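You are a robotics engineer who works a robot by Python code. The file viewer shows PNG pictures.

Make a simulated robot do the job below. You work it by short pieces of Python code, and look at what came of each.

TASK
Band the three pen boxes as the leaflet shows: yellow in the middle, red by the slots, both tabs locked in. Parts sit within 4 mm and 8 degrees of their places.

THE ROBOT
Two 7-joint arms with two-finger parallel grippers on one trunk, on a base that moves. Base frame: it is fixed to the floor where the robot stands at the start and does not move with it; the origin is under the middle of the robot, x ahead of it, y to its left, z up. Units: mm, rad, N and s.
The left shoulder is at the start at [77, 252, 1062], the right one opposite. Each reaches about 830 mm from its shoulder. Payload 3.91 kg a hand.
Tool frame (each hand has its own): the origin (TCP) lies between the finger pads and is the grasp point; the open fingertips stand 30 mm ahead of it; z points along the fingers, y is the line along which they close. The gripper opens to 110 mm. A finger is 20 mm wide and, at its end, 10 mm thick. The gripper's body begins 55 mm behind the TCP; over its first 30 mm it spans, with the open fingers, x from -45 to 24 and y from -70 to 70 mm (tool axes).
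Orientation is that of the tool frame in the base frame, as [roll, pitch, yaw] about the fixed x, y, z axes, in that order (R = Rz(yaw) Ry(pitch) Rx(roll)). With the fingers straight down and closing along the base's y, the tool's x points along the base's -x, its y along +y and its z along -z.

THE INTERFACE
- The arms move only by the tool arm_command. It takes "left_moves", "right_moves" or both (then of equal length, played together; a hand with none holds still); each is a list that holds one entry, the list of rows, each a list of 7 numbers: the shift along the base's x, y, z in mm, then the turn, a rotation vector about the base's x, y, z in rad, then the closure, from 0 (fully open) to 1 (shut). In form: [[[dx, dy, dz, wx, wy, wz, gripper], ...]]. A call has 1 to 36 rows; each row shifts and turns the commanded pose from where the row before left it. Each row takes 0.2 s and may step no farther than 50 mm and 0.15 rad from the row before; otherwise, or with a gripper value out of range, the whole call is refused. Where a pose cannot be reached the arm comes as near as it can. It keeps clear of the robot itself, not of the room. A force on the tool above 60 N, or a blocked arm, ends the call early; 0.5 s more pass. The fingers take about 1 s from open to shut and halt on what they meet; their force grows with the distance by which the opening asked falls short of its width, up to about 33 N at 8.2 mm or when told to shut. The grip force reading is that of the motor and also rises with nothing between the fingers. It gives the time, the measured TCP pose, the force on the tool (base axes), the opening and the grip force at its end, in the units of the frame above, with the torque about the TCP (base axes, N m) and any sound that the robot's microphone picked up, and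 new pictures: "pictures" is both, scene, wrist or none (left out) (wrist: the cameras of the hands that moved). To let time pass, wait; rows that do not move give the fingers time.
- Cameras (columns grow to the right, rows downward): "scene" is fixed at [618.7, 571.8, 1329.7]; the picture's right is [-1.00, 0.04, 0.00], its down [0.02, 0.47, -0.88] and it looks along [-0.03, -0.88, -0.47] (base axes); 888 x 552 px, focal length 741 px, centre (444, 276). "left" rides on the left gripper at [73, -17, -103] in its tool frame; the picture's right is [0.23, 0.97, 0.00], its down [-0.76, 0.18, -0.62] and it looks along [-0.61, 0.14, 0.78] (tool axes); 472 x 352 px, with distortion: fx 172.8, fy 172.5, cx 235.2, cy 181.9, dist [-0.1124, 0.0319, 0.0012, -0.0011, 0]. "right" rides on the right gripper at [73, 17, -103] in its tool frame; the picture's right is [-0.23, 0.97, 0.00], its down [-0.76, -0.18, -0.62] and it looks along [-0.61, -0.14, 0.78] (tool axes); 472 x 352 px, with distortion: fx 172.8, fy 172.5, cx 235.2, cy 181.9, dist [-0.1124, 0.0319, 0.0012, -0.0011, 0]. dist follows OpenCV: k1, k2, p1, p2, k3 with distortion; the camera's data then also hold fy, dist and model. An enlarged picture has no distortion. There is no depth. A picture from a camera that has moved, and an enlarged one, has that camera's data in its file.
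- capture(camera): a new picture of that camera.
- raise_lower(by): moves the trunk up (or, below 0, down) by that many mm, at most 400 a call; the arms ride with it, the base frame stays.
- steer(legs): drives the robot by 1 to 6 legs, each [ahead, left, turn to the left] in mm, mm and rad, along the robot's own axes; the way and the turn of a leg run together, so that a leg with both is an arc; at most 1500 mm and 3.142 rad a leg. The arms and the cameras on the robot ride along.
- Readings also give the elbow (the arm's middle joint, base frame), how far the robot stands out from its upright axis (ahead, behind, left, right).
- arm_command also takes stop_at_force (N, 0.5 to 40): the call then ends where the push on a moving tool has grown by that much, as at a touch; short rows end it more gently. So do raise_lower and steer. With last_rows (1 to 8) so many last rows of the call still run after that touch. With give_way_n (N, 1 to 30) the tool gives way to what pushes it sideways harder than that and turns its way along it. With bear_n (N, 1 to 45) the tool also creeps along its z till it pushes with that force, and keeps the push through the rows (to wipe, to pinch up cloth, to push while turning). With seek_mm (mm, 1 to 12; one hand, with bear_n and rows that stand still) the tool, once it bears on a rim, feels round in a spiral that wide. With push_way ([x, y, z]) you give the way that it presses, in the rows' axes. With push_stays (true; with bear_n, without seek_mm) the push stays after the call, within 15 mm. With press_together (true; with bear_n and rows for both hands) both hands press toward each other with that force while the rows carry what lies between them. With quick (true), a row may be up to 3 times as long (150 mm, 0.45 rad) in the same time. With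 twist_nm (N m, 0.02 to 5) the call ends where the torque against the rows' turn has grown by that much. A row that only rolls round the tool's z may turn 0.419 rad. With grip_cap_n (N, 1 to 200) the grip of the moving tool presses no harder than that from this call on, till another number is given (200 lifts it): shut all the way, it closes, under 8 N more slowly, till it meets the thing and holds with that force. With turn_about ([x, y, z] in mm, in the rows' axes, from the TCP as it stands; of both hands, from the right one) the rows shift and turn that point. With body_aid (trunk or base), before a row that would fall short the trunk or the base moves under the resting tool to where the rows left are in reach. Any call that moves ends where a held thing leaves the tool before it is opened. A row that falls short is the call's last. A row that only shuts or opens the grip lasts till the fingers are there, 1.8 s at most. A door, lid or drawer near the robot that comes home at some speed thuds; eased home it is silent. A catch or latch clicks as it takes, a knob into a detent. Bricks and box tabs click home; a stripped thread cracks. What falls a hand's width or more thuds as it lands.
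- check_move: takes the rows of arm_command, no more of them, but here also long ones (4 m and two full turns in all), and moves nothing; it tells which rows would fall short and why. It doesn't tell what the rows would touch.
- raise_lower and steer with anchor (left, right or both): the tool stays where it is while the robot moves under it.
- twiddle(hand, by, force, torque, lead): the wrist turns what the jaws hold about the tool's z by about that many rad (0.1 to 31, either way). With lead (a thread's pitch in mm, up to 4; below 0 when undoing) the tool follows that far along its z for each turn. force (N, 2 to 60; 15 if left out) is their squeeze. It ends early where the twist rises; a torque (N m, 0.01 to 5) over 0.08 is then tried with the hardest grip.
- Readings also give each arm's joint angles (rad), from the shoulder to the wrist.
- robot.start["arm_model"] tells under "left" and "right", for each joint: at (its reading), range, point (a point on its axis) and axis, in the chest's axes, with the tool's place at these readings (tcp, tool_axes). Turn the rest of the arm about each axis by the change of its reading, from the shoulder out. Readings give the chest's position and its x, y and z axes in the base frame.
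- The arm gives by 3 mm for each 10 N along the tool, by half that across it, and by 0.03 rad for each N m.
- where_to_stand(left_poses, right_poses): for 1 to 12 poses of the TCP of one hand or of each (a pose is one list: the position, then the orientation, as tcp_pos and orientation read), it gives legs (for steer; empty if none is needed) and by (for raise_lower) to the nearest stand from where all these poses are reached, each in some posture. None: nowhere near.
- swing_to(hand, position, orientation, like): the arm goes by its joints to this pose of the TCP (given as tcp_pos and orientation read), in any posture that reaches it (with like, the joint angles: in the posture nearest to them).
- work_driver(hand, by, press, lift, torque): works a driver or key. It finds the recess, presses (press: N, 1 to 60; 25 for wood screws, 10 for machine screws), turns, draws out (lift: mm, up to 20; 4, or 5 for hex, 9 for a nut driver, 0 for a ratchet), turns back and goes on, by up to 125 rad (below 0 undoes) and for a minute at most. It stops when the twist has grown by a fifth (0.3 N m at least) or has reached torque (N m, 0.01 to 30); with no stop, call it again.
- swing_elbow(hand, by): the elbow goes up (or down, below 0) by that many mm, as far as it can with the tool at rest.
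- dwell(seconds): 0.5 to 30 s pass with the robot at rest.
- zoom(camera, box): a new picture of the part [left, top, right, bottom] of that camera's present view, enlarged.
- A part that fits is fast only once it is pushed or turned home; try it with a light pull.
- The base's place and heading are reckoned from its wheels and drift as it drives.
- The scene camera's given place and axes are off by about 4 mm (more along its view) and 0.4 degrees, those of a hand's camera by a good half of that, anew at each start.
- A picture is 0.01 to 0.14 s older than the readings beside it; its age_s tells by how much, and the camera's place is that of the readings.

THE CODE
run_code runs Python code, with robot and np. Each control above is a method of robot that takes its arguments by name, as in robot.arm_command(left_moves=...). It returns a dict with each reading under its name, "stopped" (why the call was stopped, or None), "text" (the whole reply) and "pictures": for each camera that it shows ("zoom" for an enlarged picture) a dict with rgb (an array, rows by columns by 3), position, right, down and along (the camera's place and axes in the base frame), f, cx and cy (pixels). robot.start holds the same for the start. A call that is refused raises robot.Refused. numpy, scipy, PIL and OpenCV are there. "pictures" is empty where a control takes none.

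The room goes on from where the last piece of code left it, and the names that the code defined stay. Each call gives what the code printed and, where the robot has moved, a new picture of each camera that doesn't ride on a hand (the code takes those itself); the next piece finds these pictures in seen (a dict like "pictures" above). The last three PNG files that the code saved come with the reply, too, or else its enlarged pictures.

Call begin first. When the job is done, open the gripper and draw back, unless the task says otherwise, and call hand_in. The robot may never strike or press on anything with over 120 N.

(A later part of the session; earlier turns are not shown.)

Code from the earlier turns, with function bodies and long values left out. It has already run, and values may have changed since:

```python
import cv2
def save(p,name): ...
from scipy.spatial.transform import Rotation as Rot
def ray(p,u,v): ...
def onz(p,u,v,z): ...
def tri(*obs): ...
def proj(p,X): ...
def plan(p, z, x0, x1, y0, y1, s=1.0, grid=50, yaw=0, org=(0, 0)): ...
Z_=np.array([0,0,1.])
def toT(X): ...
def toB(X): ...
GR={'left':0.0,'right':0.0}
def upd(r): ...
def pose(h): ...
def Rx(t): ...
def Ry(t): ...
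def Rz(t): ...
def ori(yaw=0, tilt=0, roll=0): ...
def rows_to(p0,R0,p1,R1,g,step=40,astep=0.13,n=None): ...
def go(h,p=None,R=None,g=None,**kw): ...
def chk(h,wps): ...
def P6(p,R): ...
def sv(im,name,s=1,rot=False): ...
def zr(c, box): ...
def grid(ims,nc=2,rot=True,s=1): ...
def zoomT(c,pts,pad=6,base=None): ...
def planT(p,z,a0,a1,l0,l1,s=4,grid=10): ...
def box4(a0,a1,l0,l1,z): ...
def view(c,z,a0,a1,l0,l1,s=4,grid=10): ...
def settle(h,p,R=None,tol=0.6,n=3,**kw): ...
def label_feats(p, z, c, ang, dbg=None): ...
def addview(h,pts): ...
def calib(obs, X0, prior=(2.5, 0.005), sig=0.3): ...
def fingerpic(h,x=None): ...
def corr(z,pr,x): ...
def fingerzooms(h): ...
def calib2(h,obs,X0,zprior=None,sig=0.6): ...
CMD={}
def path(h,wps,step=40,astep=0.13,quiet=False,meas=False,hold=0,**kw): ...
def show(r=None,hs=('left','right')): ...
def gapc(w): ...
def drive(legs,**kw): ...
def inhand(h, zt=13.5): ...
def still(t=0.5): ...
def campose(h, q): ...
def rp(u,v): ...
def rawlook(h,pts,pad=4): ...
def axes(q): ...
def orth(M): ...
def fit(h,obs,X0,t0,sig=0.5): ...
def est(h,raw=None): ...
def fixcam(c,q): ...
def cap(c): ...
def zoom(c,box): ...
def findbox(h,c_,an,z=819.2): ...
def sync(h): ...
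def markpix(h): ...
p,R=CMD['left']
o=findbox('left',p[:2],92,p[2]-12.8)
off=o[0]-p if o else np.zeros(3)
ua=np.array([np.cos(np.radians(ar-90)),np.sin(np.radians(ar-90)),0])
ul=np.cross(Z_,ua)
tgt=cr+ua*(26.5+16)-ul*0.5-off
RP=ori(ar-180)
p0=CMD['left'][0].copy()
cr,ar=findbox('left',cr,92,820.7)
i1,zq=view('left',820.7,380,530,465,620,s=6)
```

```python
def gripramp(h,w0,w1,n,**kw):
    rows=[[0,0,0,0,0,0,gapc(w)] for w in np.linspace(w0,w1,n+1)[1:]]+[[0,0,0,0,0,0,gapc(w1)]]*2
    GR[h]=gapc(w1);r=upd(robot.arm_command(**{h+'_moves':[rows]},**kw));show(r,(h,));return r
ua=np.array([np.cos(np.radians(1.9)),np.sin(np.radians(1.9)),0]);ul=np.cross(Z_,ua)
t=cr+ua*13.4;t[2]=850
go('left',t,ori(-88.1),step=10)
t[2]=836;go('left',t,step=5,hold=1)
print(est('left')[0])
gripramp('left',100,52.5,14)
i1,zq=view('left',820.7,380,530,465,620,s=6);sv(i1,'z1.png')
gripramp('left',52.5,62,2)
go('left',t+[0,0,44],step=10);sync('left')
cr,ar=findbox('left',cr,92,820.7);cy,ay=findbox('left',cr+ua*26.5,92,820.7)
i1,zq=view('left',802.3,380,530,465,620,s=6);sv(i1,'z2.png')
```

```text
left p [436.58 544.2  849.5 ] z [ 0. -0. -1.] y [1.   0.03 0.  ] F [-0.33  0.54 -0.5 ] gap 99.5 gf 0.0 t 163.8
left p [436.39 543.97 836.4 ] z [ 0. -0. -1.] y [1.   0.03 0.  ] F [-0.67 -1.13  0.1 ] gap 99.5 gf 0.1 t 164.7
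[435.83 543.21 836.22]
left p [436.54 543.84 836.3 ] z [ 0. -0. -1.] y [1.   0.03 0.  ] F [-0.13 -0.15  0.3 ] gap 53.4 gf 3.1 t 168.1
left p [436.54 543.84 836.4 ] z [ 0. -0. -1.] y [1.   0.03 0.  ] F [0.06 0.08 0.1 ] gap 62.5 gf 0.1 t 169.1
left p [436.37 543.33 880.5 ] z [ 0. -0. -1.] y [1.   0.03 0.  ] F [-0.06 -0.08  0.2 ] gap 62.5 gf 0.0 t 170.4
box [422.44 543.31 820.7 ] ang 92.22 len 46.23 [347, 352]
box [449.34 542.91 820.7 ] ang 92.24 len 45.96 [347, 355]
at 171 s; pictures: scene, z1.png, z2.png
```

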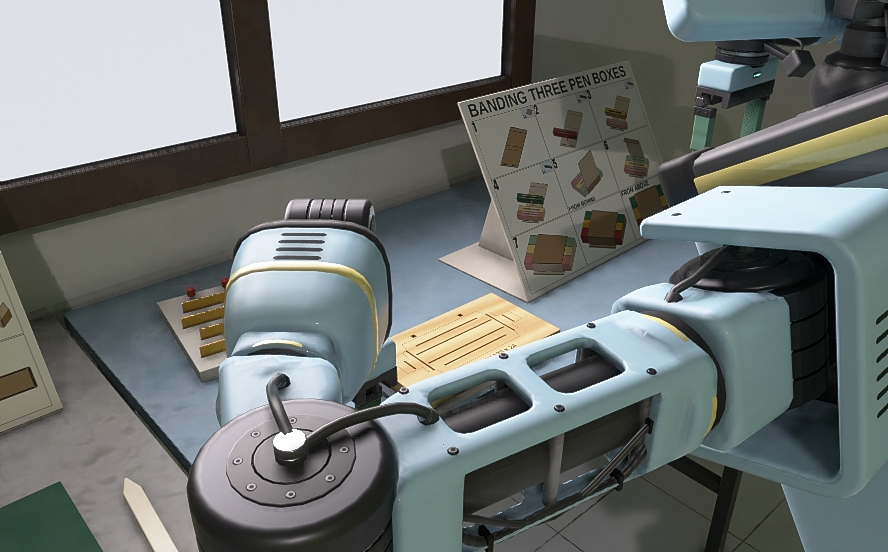

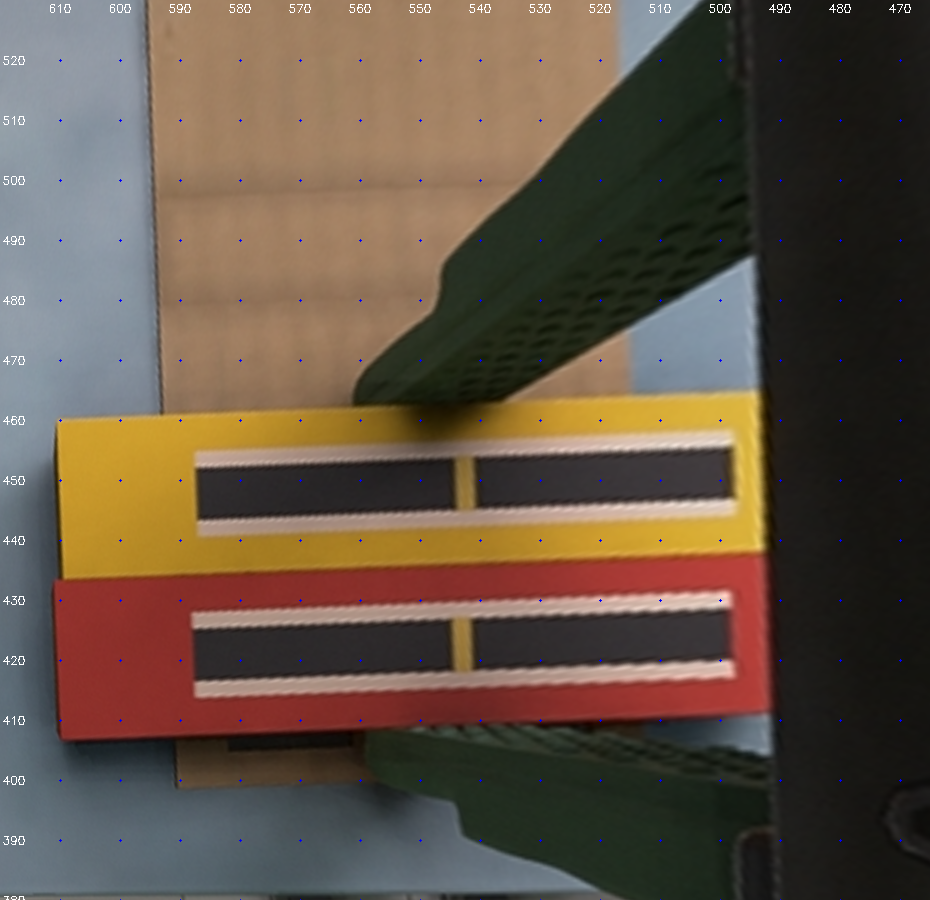

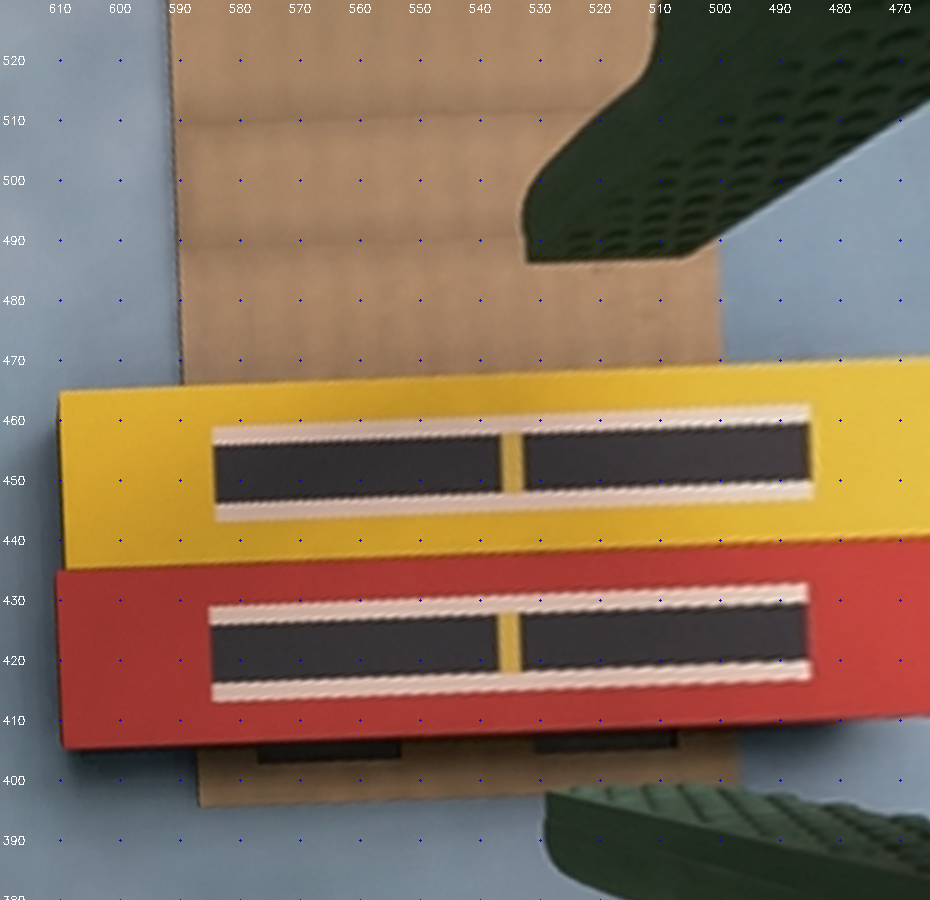

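```python
path('left',[([450,530,920],),([520,420,925],ori(-20))],step=30)
drive([[130,0,0]])
go('left',[845,278,900],ori(3.3),gapc(55),step=30);sync('left')
o=findbox('left',(853,277),3.3)
sv(cap('left'),'z1.png',2,True)
```

```text
left p [520.11 420.2  925.4 ] z [-0.    0.01 -1.  ] y [0.34 0.94 0.  ] F [-1.07 -0.67  0.5 ] gap 62.5 gf 0.1 t 173.8
base [184.09 151.92   0.  ] -0.4213564281040199 [514.0, 311.0, 587.0, 563.0]
left p [650.44 418.67 925.5 ] z [-0.  0. -1.] y [0.34 0.94 0.  ] F [-0.47 -0.26 -0.2 ] gap 62.5 gf 0.0 t 175.5
right p [ 534.54  -57.15 1041.9 ] z [-0. -0. -1.] y [ 0.01  1.   -0.  ] F [ 0.22  0.73 -0.1 ] gap 110.1 gf 0.0 t 175.5
left p [847.29 275.56 899.7 ] z [-0. -0. -1.] y [-0.06  1.   -0.  ] F [ 0.22  0.73 -0.1 ] gap 55.6 gf 0.0 t 177.8
findbox failed [array([831.2 , 274.57, 819.2 ])] [382]
at 178 s; pictures: scene, z1.png
```

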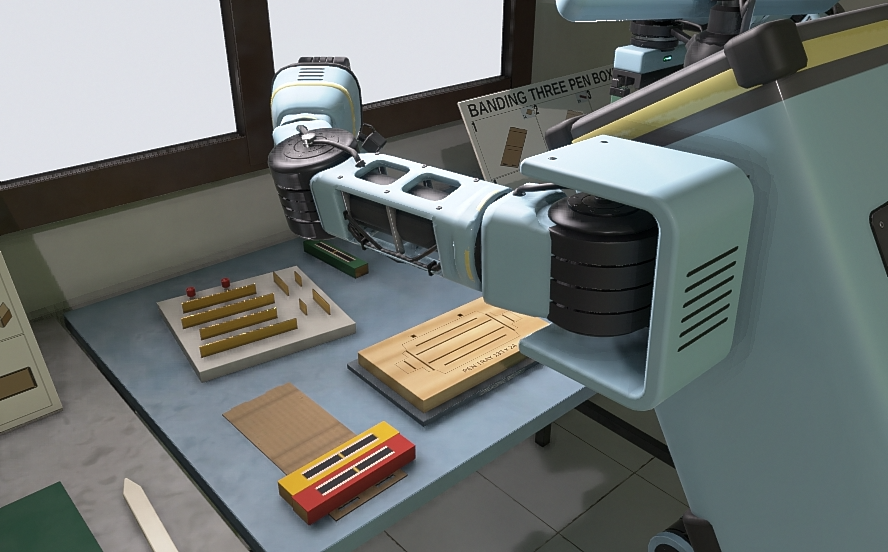

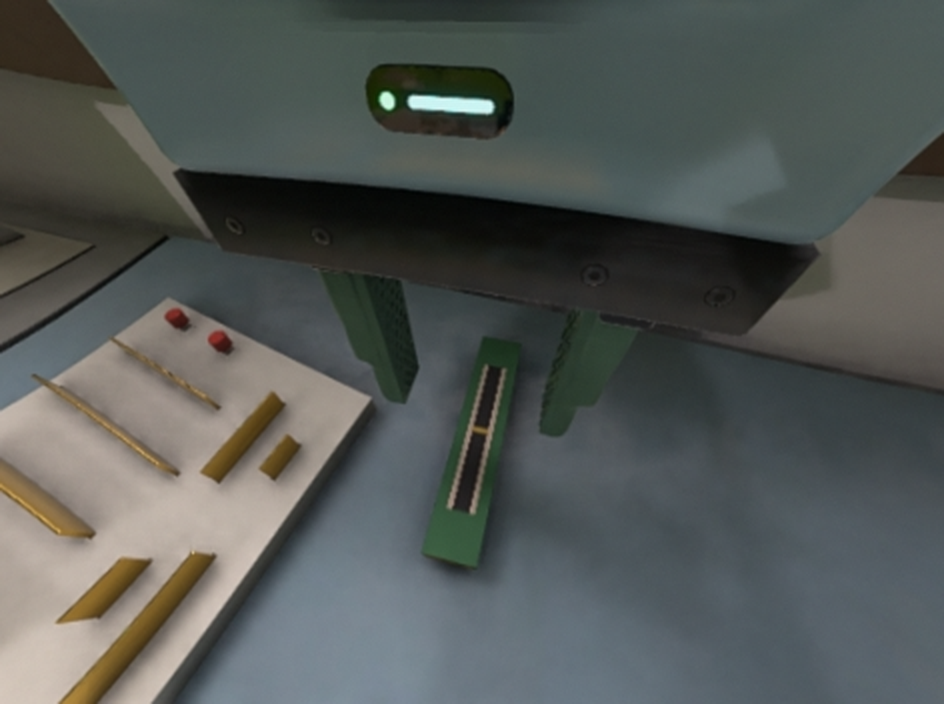

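```python
i1,zq=view('left',819.2,775,935,240,320,s=5);sv(i1,'z2.png')
cg=np.array([831.2+23*np.cos(np.radians(3.3)),274.57+23*np.sin(np.radians(3.3))])
go('left',[*cg,855],step=15);sync('left')
go('left',[*cg,833],step=6,hold=1);print(est('left')[0])
go('left',None,None,1.0,grip_cap_n=17,hold=3)
m0=markpix('left')
go('left',[*cg,845],step=5)
path('left',[([cg[0]-10,cg[1],855],),([*cg,845],)],step=20);still()
m1=markpix('left')
sv(np.hstack([m0,m1,cv2.absdiff(np.ascontiguousarray(m0),np.ascontiguousarray(m1))]),'z1.png')
```

```text
left p [855.09 274.16 854.7 ] z [-0. -0. -1.] y [-0.06  1.   -0.  ] F [ 0.73 -0.22 -0.1 ] gap 55.6 gf 0.0 t 179.4
left p [853.43 277.49 833.9 ] z [-0. -0. -1.] y [-0.06  1.   -0.  ] F [ 1.08 -0.11  0.  ] gap 55.6 gf 0.0 t 181.0
[853.48 277.4  833.9 ]
left p [853.47 277.06 833.8 ] z [-0. -0. -1.] y [-0.06  1.   -0.  ] F [-0.1  -0.44  0.2 ] gap 25.8 gf 16.1 t 183.4
left p [853.21 276.75 846.8 ] z [-0. -0. -1.] y [-0.06  1.   -0.  ] F [-0.12  0.49  0.  ] gap 25.8 gf 16.0 t 184.4
left p [854.06 276.83 848.  ] z [-0. -0. -1.] y [-0.06  1.   -0.  ] F [0.18 0.37 0.7 ] gap 25.8 gf 15.9 t 185.4
at 186 s; pictures: scene, z2.png, z1.png
```

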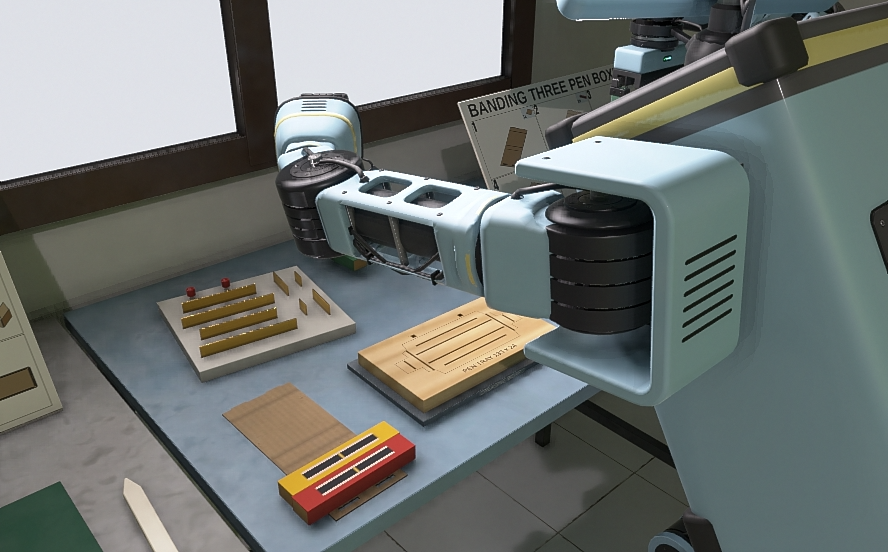

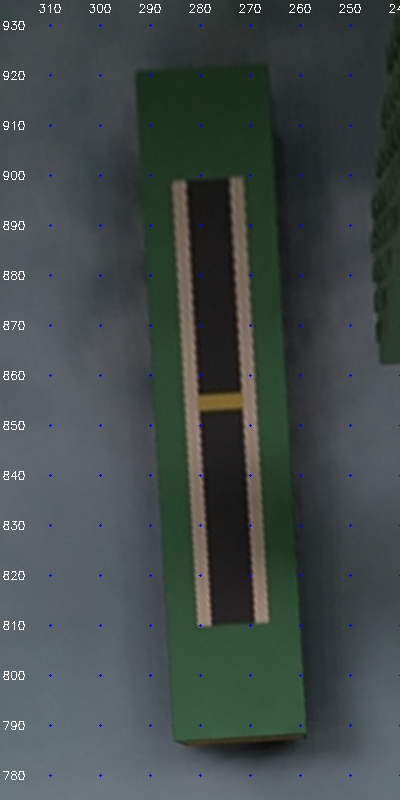

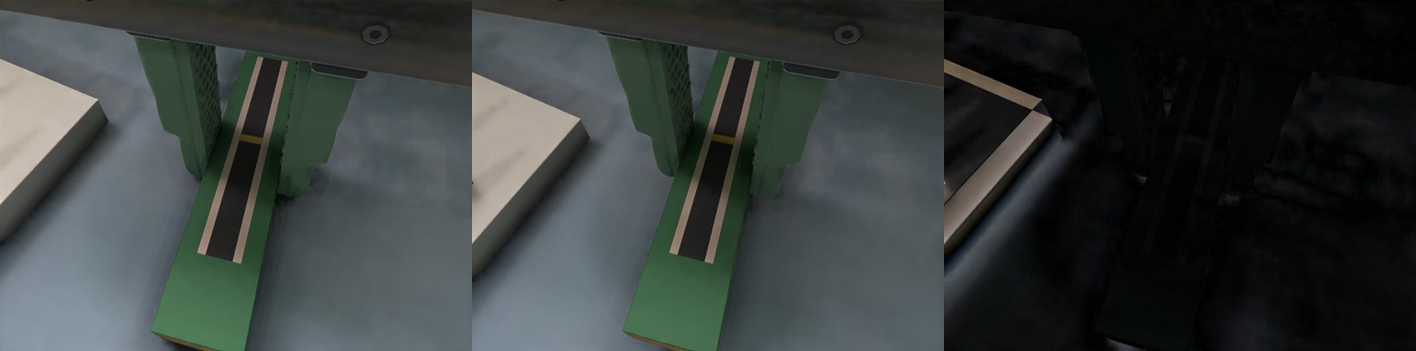

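```python
path('left',[([*cg,880],),([800,285,920],ori(0)),([640,400,920],ori(-40))],step=20)
drive([[-165,0,0],[0,280,0]])
chk('left',[([510,600,905],ori(-88)),([490,546,835],ori(-88))])
go('left',[510,590,905],ori(-88),step=20)
go('left',[500,545,875],ori(-88),step=15);sync('left')
p,R=CMD['left']
cr,ar=findbox('left',(422,543),92,820.7);cy,ay=findbox('left',(449,543),92,820.7)
i1,zq=view('left',p[2]-14.5,400,550,465,620,s=6)
sv(i1,'z2.png')
```

```text
left p [638.62 401.72 920.9 ] z [-0.    0.01 -1.  ] y [0.64 0.76 0.  ] F [ 0.09 -0.2  -0.8 ] gap 25.8 gf 16.6 t 189.5
base [ 18.31 428.45   0.  ] -0.30676486907785516 [505.0, 310.0, 582.0, 562.0]
left p [470.3  682.55 919.9 ] z [ 0.  0. -1.] y [0.64 0.76 0.  ] F [0.28 0.03 0.4 ] gap 25.8 gf 16.2 t 193.4
right p [ 369.95  224.89 1040.7 ] z [-0.01  0.   -1.  ] y [0.01 1.   0.  ] F [-0.04  0.42  0.5 ] gap 110.1 gf 0.0 t 193.4
every row is in reach
left p [511.33 586.71 906.2 ] z [ 0.  0. -1.] y [1.   0.03 0.  ] F [0.42 0.04 0.3 ] gap 25.8 gf 16.5 t 195.2
left p [500.58 542.65 874.2 ] z [ 0.  0. -1.] y [1.   0.03 0.  ] F [-1.07 -0.67  0.  ] gap 25.8 gf 16.2 t 196.4
box [424.77 542.94 820.7 ] ang 91.71 len 46.19 [346, 356]
box [451.63 542.3  820.7 ] ang 91.74 len 46.05 [351, 366]
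at 197 s; pictures: scene, z2.png
```

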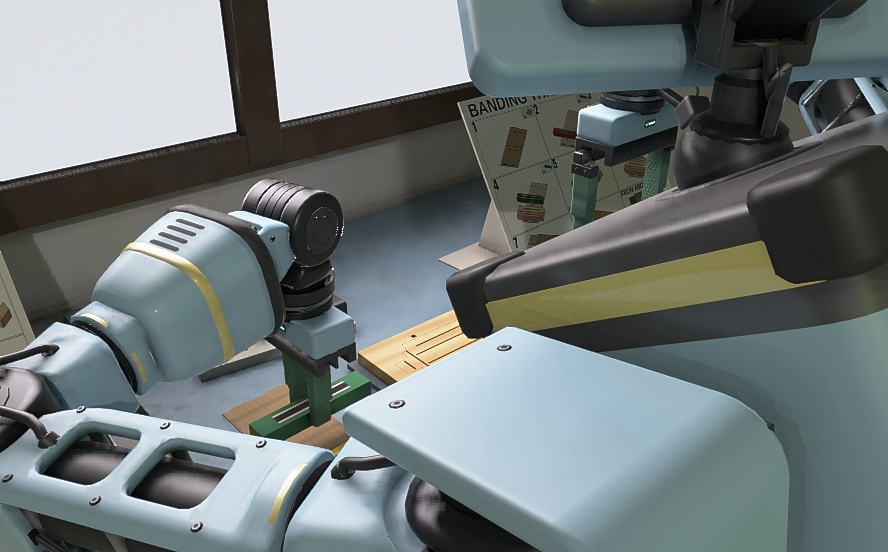

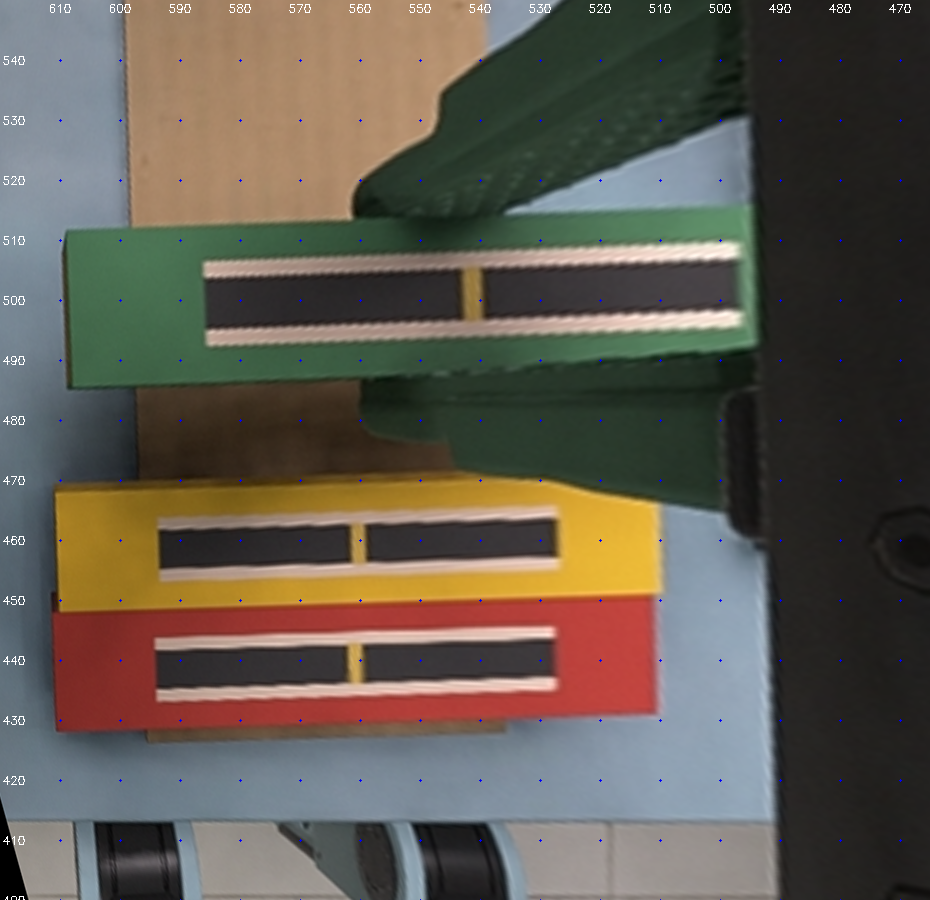

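```python
p,R=CMD['left'];print(p)
tgt=p+[-7.8,3.1,0];tgt[2]=844
RP=ori(-88.2)
go('left',tgt+[0,0,18],RP,step=8)
go('left',tgt,RP,step=5);print(est('left')[0])
go('left',tgt-[0,0,12],step=1,stop_at_force=1.5)
go('left',None,None,gapc(31),hold=3)
p0=CMD['left'][0].copy()
go('left',p0+[0,0,30],step=6)
go('left',[460,543,880],None,0.0,step=15,hold=3);sync('left')
cr,ar=findbox('left',cr,92,820.7);cy,ay=findbox('left',cy,92,820.7)
i1,zq=view('left',820.7,380,530,465,620,s=6);sv(i1,'z1.png')
```

```text
[501.08 543.29 874.87]
left p [493.15 546.85 861.3 ] z [-0.01 -0.   -1.  ] y [ 1.    0.03 -0.01] F [ 0.63 -0.65  0.  ] gap 25.8 gf 16.4 t 197.7
left p [491.38 546.76 844.  ] z [-0. -0. -1.] y [ 1.    0.03 -0.  ] F [-0.03  0.28  0.6 ] gap 25.8 gf 15.8 t 199.0
[490.96 546.78 844.28]
left p [494.63 546.14 834.9 ] z [-0.  0. -1.] y [ 1.    0.03 -0.  ] F [0.04 0.36 0.2 ] gap 25.8 gf 16.5 t 201.8
    ["stopped in row 11 (left hand): the force on the tool changed by as much as was asked; the commanded pose now lies on the row's line, as far along as the tool got"]
left p [491.75 547.36 835.3 ] z [-0.  0. -1.] y [ 1.    0.03 -0.  ] F [ 0.56  0.05 -0.4 ] gap 31.1 gf 0.1 t 202.9
left p [492.5  547.64 865.2 ] z [-0.  0. -1.] y [ 1.    0.03 -0.  ] F [0.1  0.44 0.  ] gap 31.1 gf 0.1 t 204.2
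left p [457.79 542.23 879.8 ] z [ 0. -0. -1.] y [1.   0.03 0.  ] F [-0.37  0.18 -0.4 ] gap 109.6 gf 0.1 t 205.5
box [415.5  541.46 820.7 ] ang 91.48 len 46.25 [352, 358]
box [443.75 540.77 820.7 ] ang 90.94 len 46.11 [346, 351]
at 206 s; pictures: scene, z1.png
```

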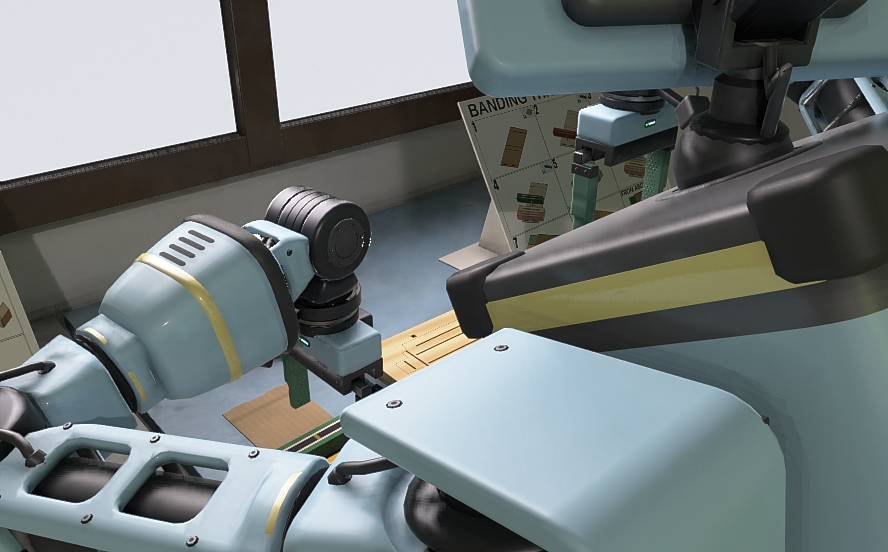

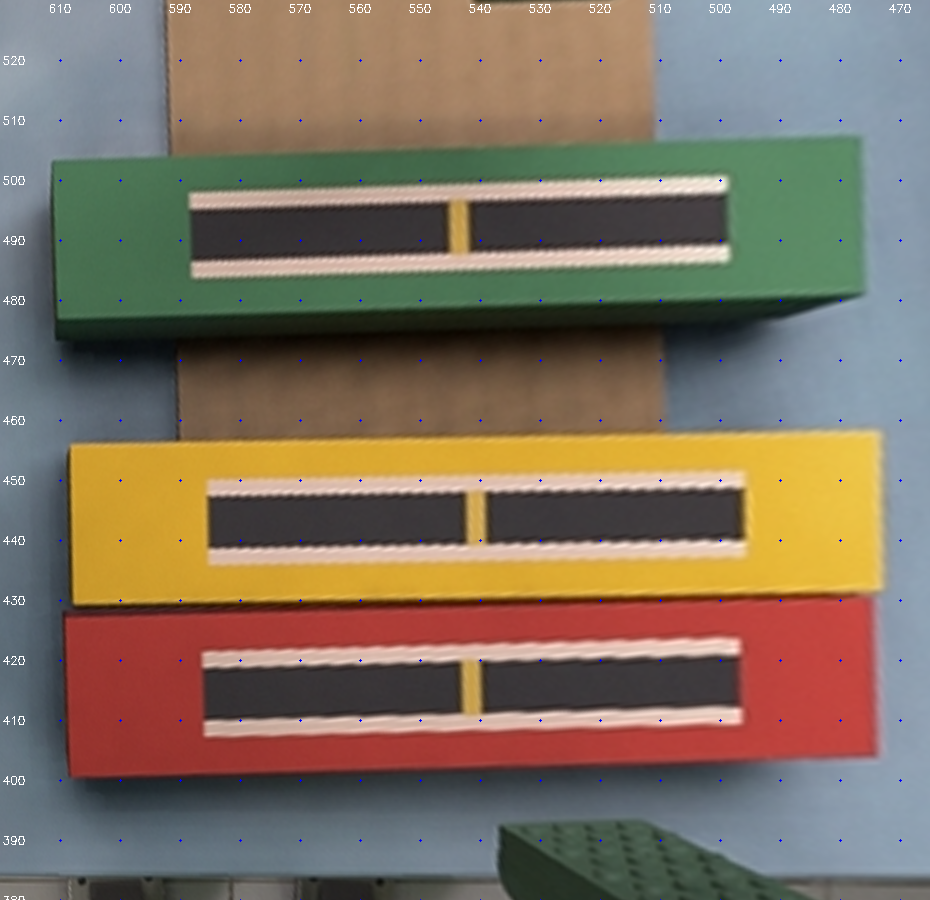

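```python
go('left',[520,545,920],ori(-45),step=25)
go('left',[520,545,920],ori(0),step=25);sync('left')
i1,zq=view('left',802.3,380,640,465,620,s=4)
i2=planT(zq,820.7,380,640,465,620,s=4)
sv(np.hstack([i1,i2]),'z1.png')
```

```text
left p [520.97 546.29 919.7 ] z [-0. -0. -1.] y [ 0.71  0.71 -0.  ] F [-0.65  0.15  0.2 ] gap 109.6 gf 0.0 t 207.6
left p [520.88 546.49 921.4 ] z [-0. -0. -1.] y [-0.  1. -0.] F [-0.14 -0.79 -0.4 ] gap 109.6 gf 0.0 t 209.5
at 210 s; pictures: scene, z1.png
```

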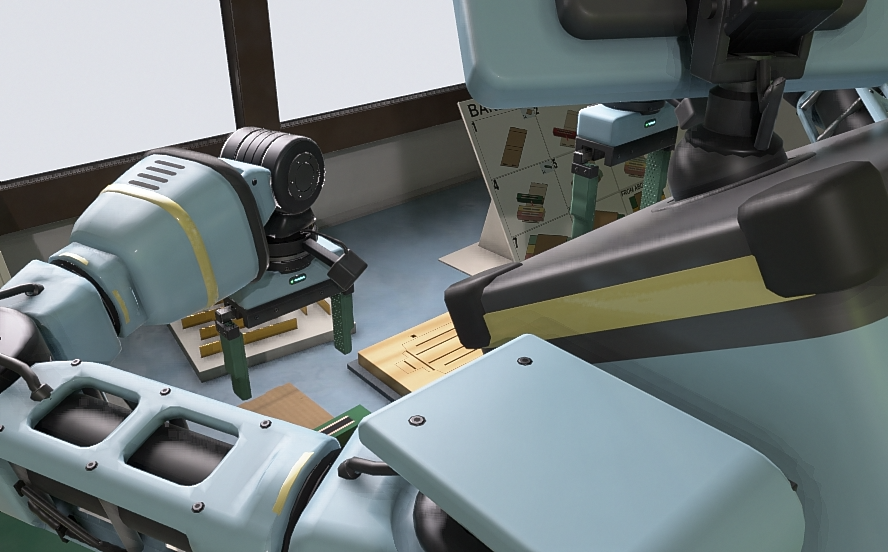

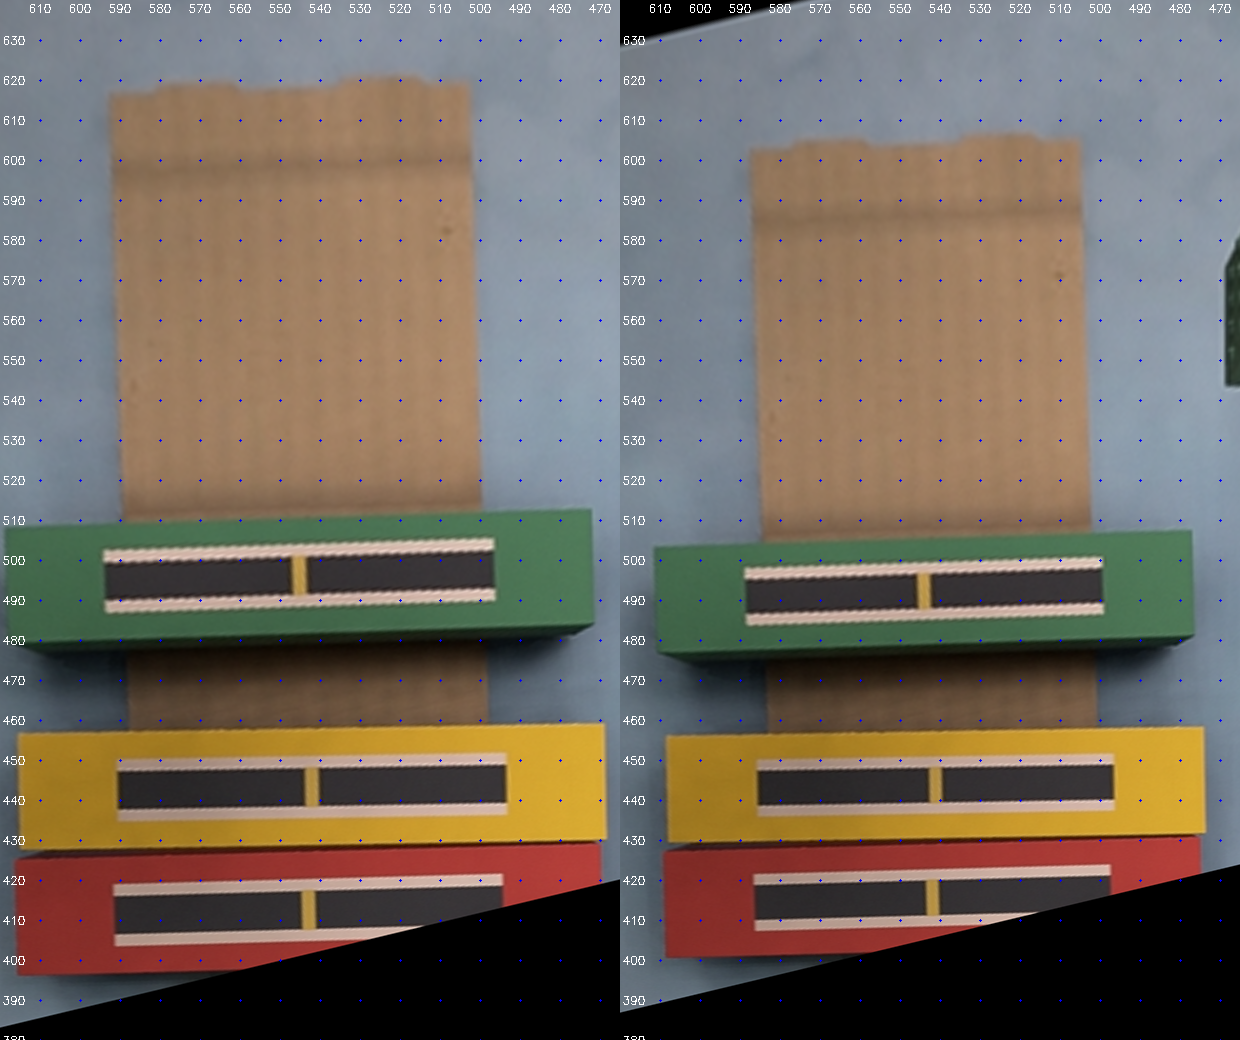

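```python
def servo(h,p,R,tol=0.6,n=3,step=5):
    p=np.array(p,float)
    for i in range(n):
        still();pe,Re=est(h);e=p-pe;ea=Rot.from_matrix(R@Re.T)
        if np.linalg.norm(e)<tol and ea.magnitude()<0.004: break
        pc,Rc=CMD[h];go(h,pc+0.8*e,Rot.from_rotvec(0.8*ea.as_rotvec()).as_matrix()@Rc,quiet=True,step=step)
    still();pe,Re=est(h);print('servo',h,pe,'err',pe-p,np.degrees(Rot.from_matrix(Re@R.T).as_rotvec()));return pe,Re
RP=ori(-88.3)
go('left',[470,543,890],RP,step=25)
go('left',[453.8,542.8,856],RP,step=10)
servo('left',[453.8,542.8,856],RP)
i1,zq=view('left',822,380,530,490,620,s=6);sv(i1,'z1.png')
```

```text
left p [470.18 543.4  890.2 ] z [ 0. -0. -1.] y [1.   0.03 0.  ] F [-0.68 -0.35  0.3 ] gap 109.6 gf 0.1 t 212.8
left p [454.96 541.32 855.3 ] z [ 0. -0. -1.] y [1.   0.03 0.  ] F [ 0.65  0.63 -0.5 ] gap 109.6 gf 0.1 t 213.9
servo left [453.77 543.23 854.98] err [-0.03  0.43 -1.02] [ 0.19 -0.37 -0.09]
at 217 s; pictures: scene, z1.png
```

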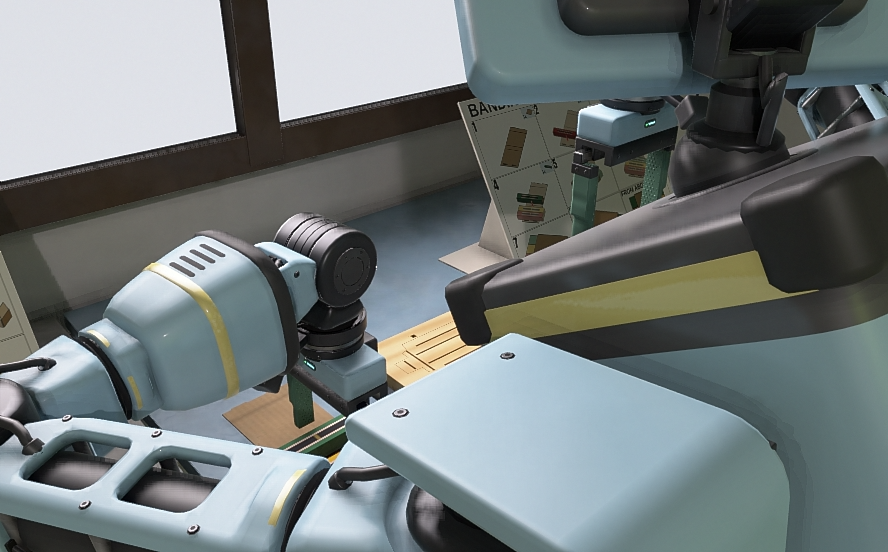

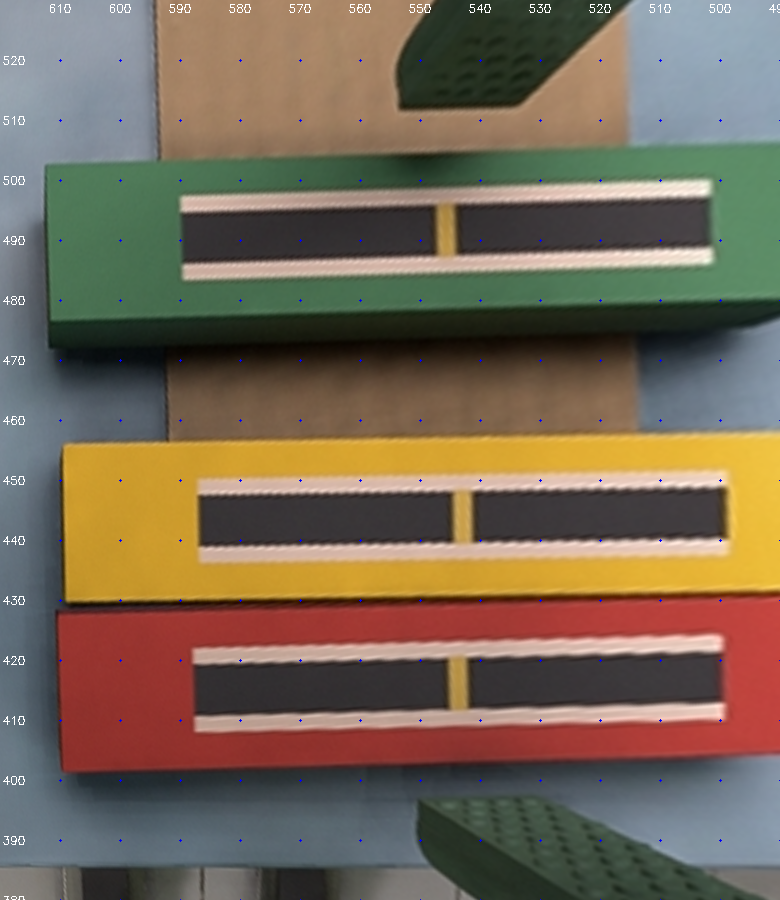

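```python
pc=CMD['left'][0].copy()
go('left',pc+[0,0,-18.5],step=2.5,stop_at_force=2.5)
gripramp('left',110,96,8)
servo('left',[451.3,542.8,836.5],RP,step=2)
gripramp('left',96,80,10)
print(est('left')[0])
gripramp('left',80,90,2)
go('left',CMD['left'][0]+[0,0,40],step=8)
go('left',[480,545,900],ori(-45),0.0,step=25)
go('left',[480,545,900],ori(0),step=25);sync('left')
i1,zq=view('left',802.3,380,540,465,620,s=5)
i2=planT(zq,820.7,380,540,465,620,s=5)
sv(np.hstack([i1,i2]),'z1.png')
```

```text
left p [453.61 542.83 838.6 ] z [ 0.01  0.   -1.  ] y [1.   0.03 0.01] F [ 0.22 -0.05  0.5 ] gap 109.6 gf 0.1 t 219.1
left p [453.61 542.83 838.7 ] z [ 0.01  0.   -1.  ] y [1.   0.03 0.01] F [-0.1   0.35  0.2 ] gap 95.7 gf 0.1 t 221.3
servo left [450.76 541.8  836.13] err [-0.54 -1.   -0.37] [ 0.23 -0.31 -0.04]
left p [451.19 542.1  836.4 ] z [ 0.01  0.01 -1.  ] y [1.   0.03 0.01] F [ 0.38  0.46 -1.1 ] gap 80.5 gf 2.1 t 228.6
[450.79 541.72 836.19]
left p [451.12 542.17 836.4 ] z [ 0.01  0.01 -1.  ] y [1.   0.03 0.01] F [-0.23  0.19  0.6 ] gap 90.4 gf 0.0 t 229.8
left p [450.94 541.8  876.8 ] z [ 0.01  0.01 -1.  ] y [1.   0.03 0.01] F [0.36 0.74 0.1 ] gap 90.4 gf 0.0 t 231.3
left p [480.25 545.06 900.6 ] z [ 0.  0. -1.] y [0.71 0.71 0.  ] F [-0.89  1.12 -0.1 ] gap 109.9 gf 0.1 t 232.8
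left p [480.48 544.87 900.8 ] z [-0.  0. -1.] y [-0.  1.  0.] F [ 0.01 -1.56  1.1 ] gap 109.9 gf 0.1 t 234.6
at 235 s; pictures: scene, z1.png
```

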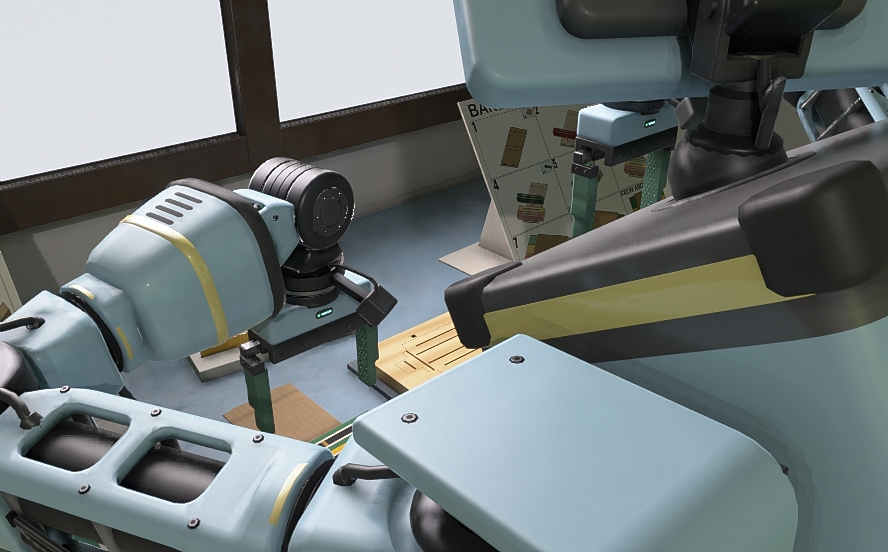

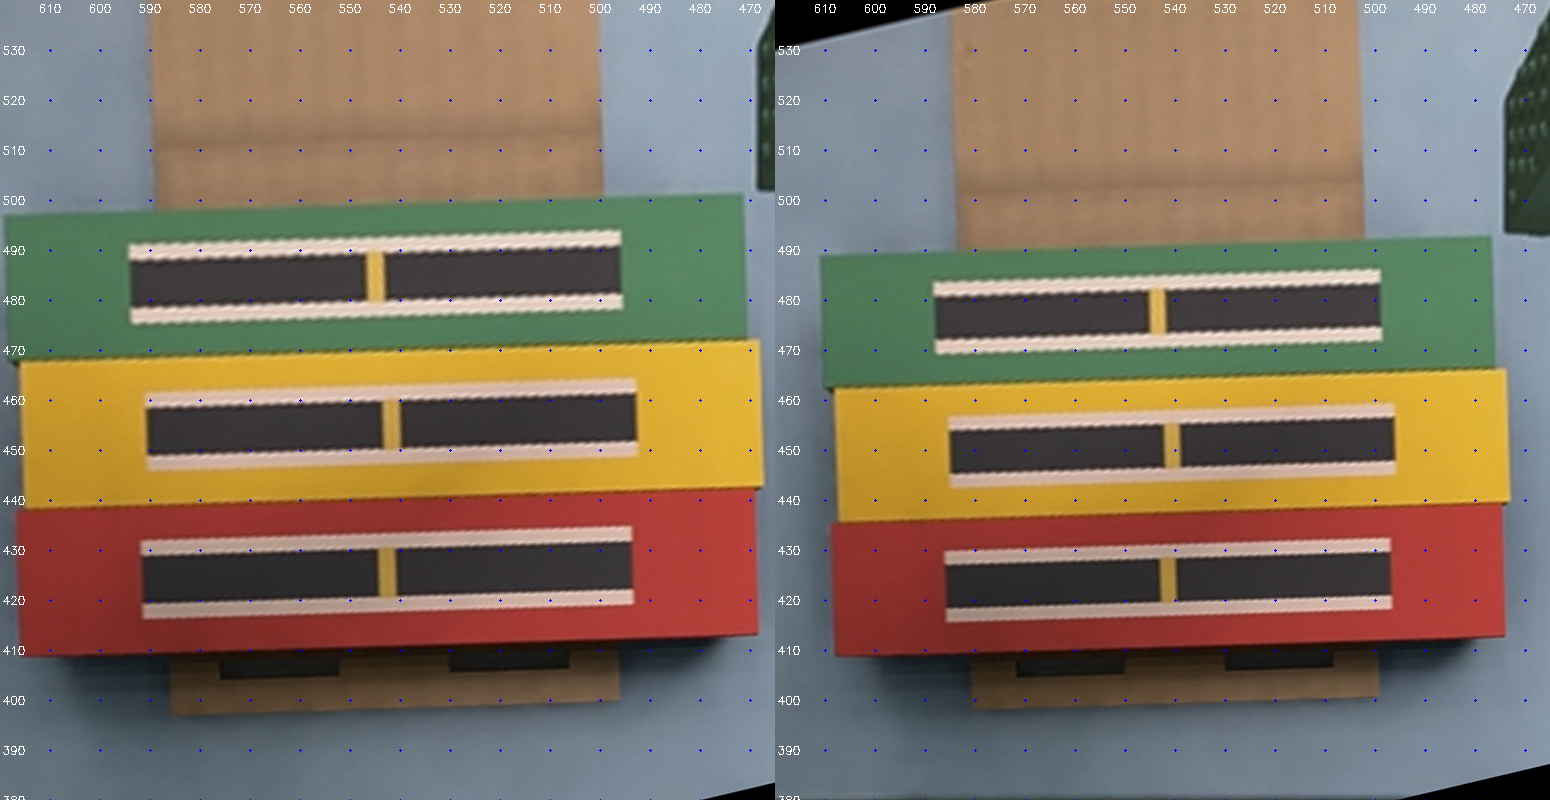

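```python
def boxes(h,z=820.7,c0=(424.5,541.5),an=91.7):
    out=[]
    for k in range(3):
        o=findbox(h,(c0[0]+26.8*k,c0[1]+0.8*k),an,z);out.append(o)
    return out
go('left',[455,470,890],ori(-45),step=25)
go('left',[453.3,457,870],RP,1.0,step=25)
go('left',[453.3,457,837],RP,step=6)
servo('left',[453.3,460,837],RP,step=2)
def endview(h='left'):
    i1,zq=view(h,820.7,400,505,455,545,s=7);return i1
ims=[endview()]
go('left',CMD['left'][0]+[0,3.5,0],step=1,hold=1);still();print(est('left')[0]);ims.append(endview())
sv(np.hstack(ims),'z1.png')
```

```text
left p [454.63 468.92 888.7 ] z [-0.01 -0.   -1.  ] y [ 0.7   0.71 -0.01] F [-0.28 -0.03  0.7 ] gap 109.9 gf 0.1 t 236.9
left p [451.88 455.23 870.  ] z [-0.01 -0.01 -1.  ] y [ 1.    0.03 -0.01] F [ 0.5 -0.8 -0.7] gap 71.2 gf 0.1 t 238.6
left p [451.81 455.94 837.5 ] z [-0.01 -0.01 -1.  ] y [ 1.    0.03 -0.01] F [ 0.33  0.24 -0.1 ] gap 15.9 gf 0.0 t 240.8
servo left [453.05 459.96 837.04] err [-0.25 -0.04  0.04] [ 0.06 -0.02  0.03]
left p [453.6  464.06 836.4 ] z [ 0.  0. -1.] y [1.   0.03 0.  ] F [-0.08  0.06  0.4 ] gap 0.0 gf 4.8 t 245.6
[453.26 463.61 836.48]
at 246 s; pictures: scene, z1.png
```

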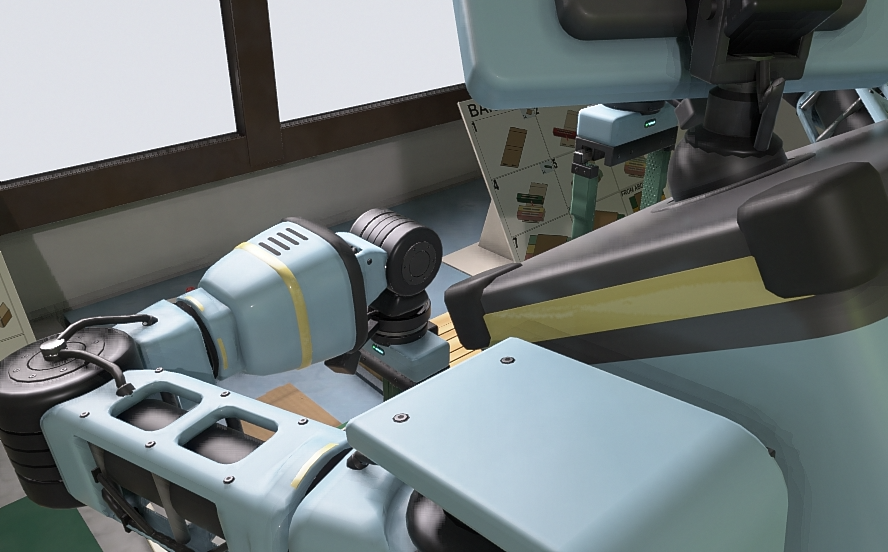

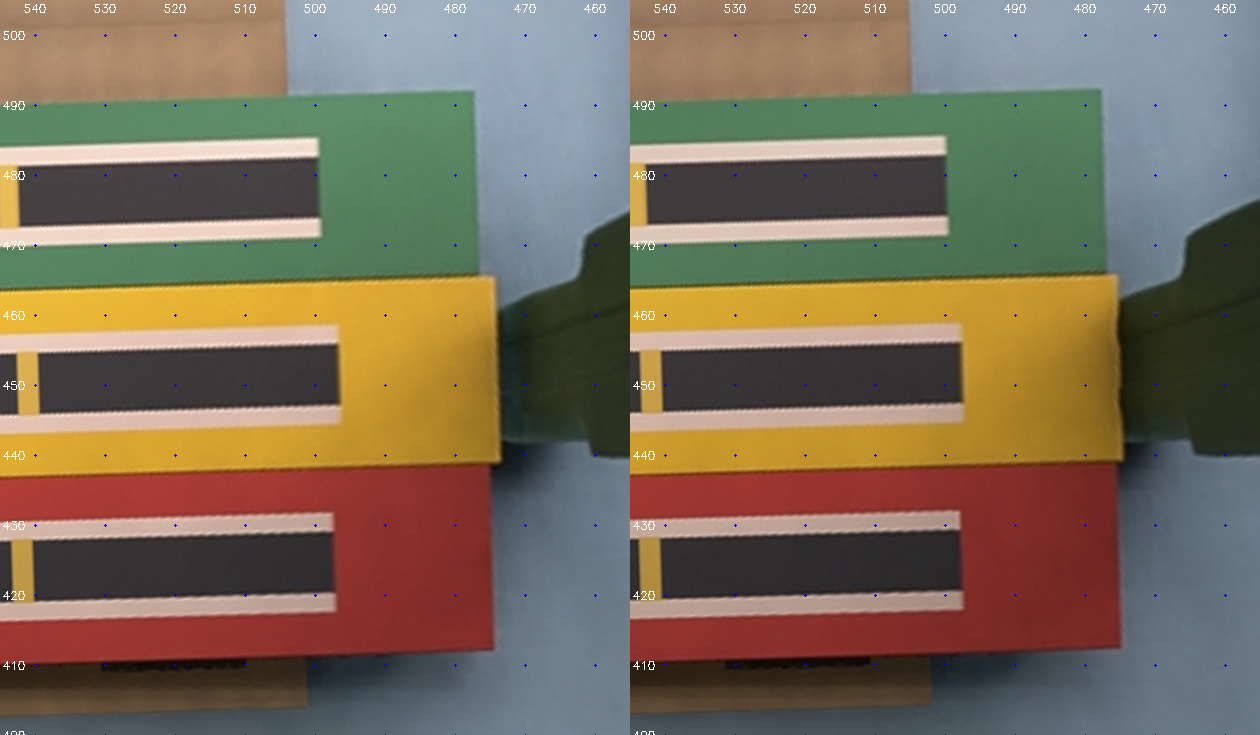

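```python
go('left',CMD['left'][0]+[0,1.4,0],step=0.7,hold=1);still();print(est('left')[0]);ims=[endview()]
go('left',CMD['left'][0]+[0,-6,0],step=3)
go('left',CMD['left'][0]+[0,0,45],step=10)
go('left',[480,520,910],ori(-45),0.0,step=25)
go('left',[500,545,910],ori(0),step=25);sync('left')
i1,zq=view('left',802.3,380,630,465,620,s=4)
i2=planT(zq,820.7,380,630,465,620,s=4)
sv(np.hstack([i1,i2]),'z1.png')
boxes('left')
```

```text
left p [453.78 464.43 838.1 ] z [ 0.  0. -1.] y [1.   0.03 0.  ] F [ 1.01 -0.19  0.8 ] gap 0.0 gf 4.7 t 246.8
[452.91 464.82 836.96]
left p [453.17 458.05 836.4 ] z [ 0.  0. -1.] y [1.   0.03 0.  ] F [-0.32  0.4   0.  ] gap 0.0 gf 4.6 t 248.0
left p [452.6  460.34 881.8 ] z [ 0. -0. -1.] y [1.   0.03 0.  ] F [-0.13  0.63 -0.4 ] gap 0.0 gf 5.1 t 249.4
left p [479.01 519.87 909.  ] z [ 0. -0. -1.] y [0.7  0.71 0.  ] F [-0.01  0.14  0.6 ] gap 110.0 gf 0.0 t 250.9
left p [499.32 545.38 911.2 ] z [-0.  0. -1.] y [-0.01  1.    0.  ] F [0.32 0.39 0.2 ] gap 110.0 gf 0.0 t 252.7
box [423.92 541.08 820.7 ] ang 91.58 len 46.17 [354, 362]
box [450.85 542.14 820.7 ] ang 91.79 len 46.04 [358, 364]
box [477.79 543.1  820.7 ] ang 91.78 len 46.69 [360, 356]
at 253 s; pictures: scene, z1.png
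```

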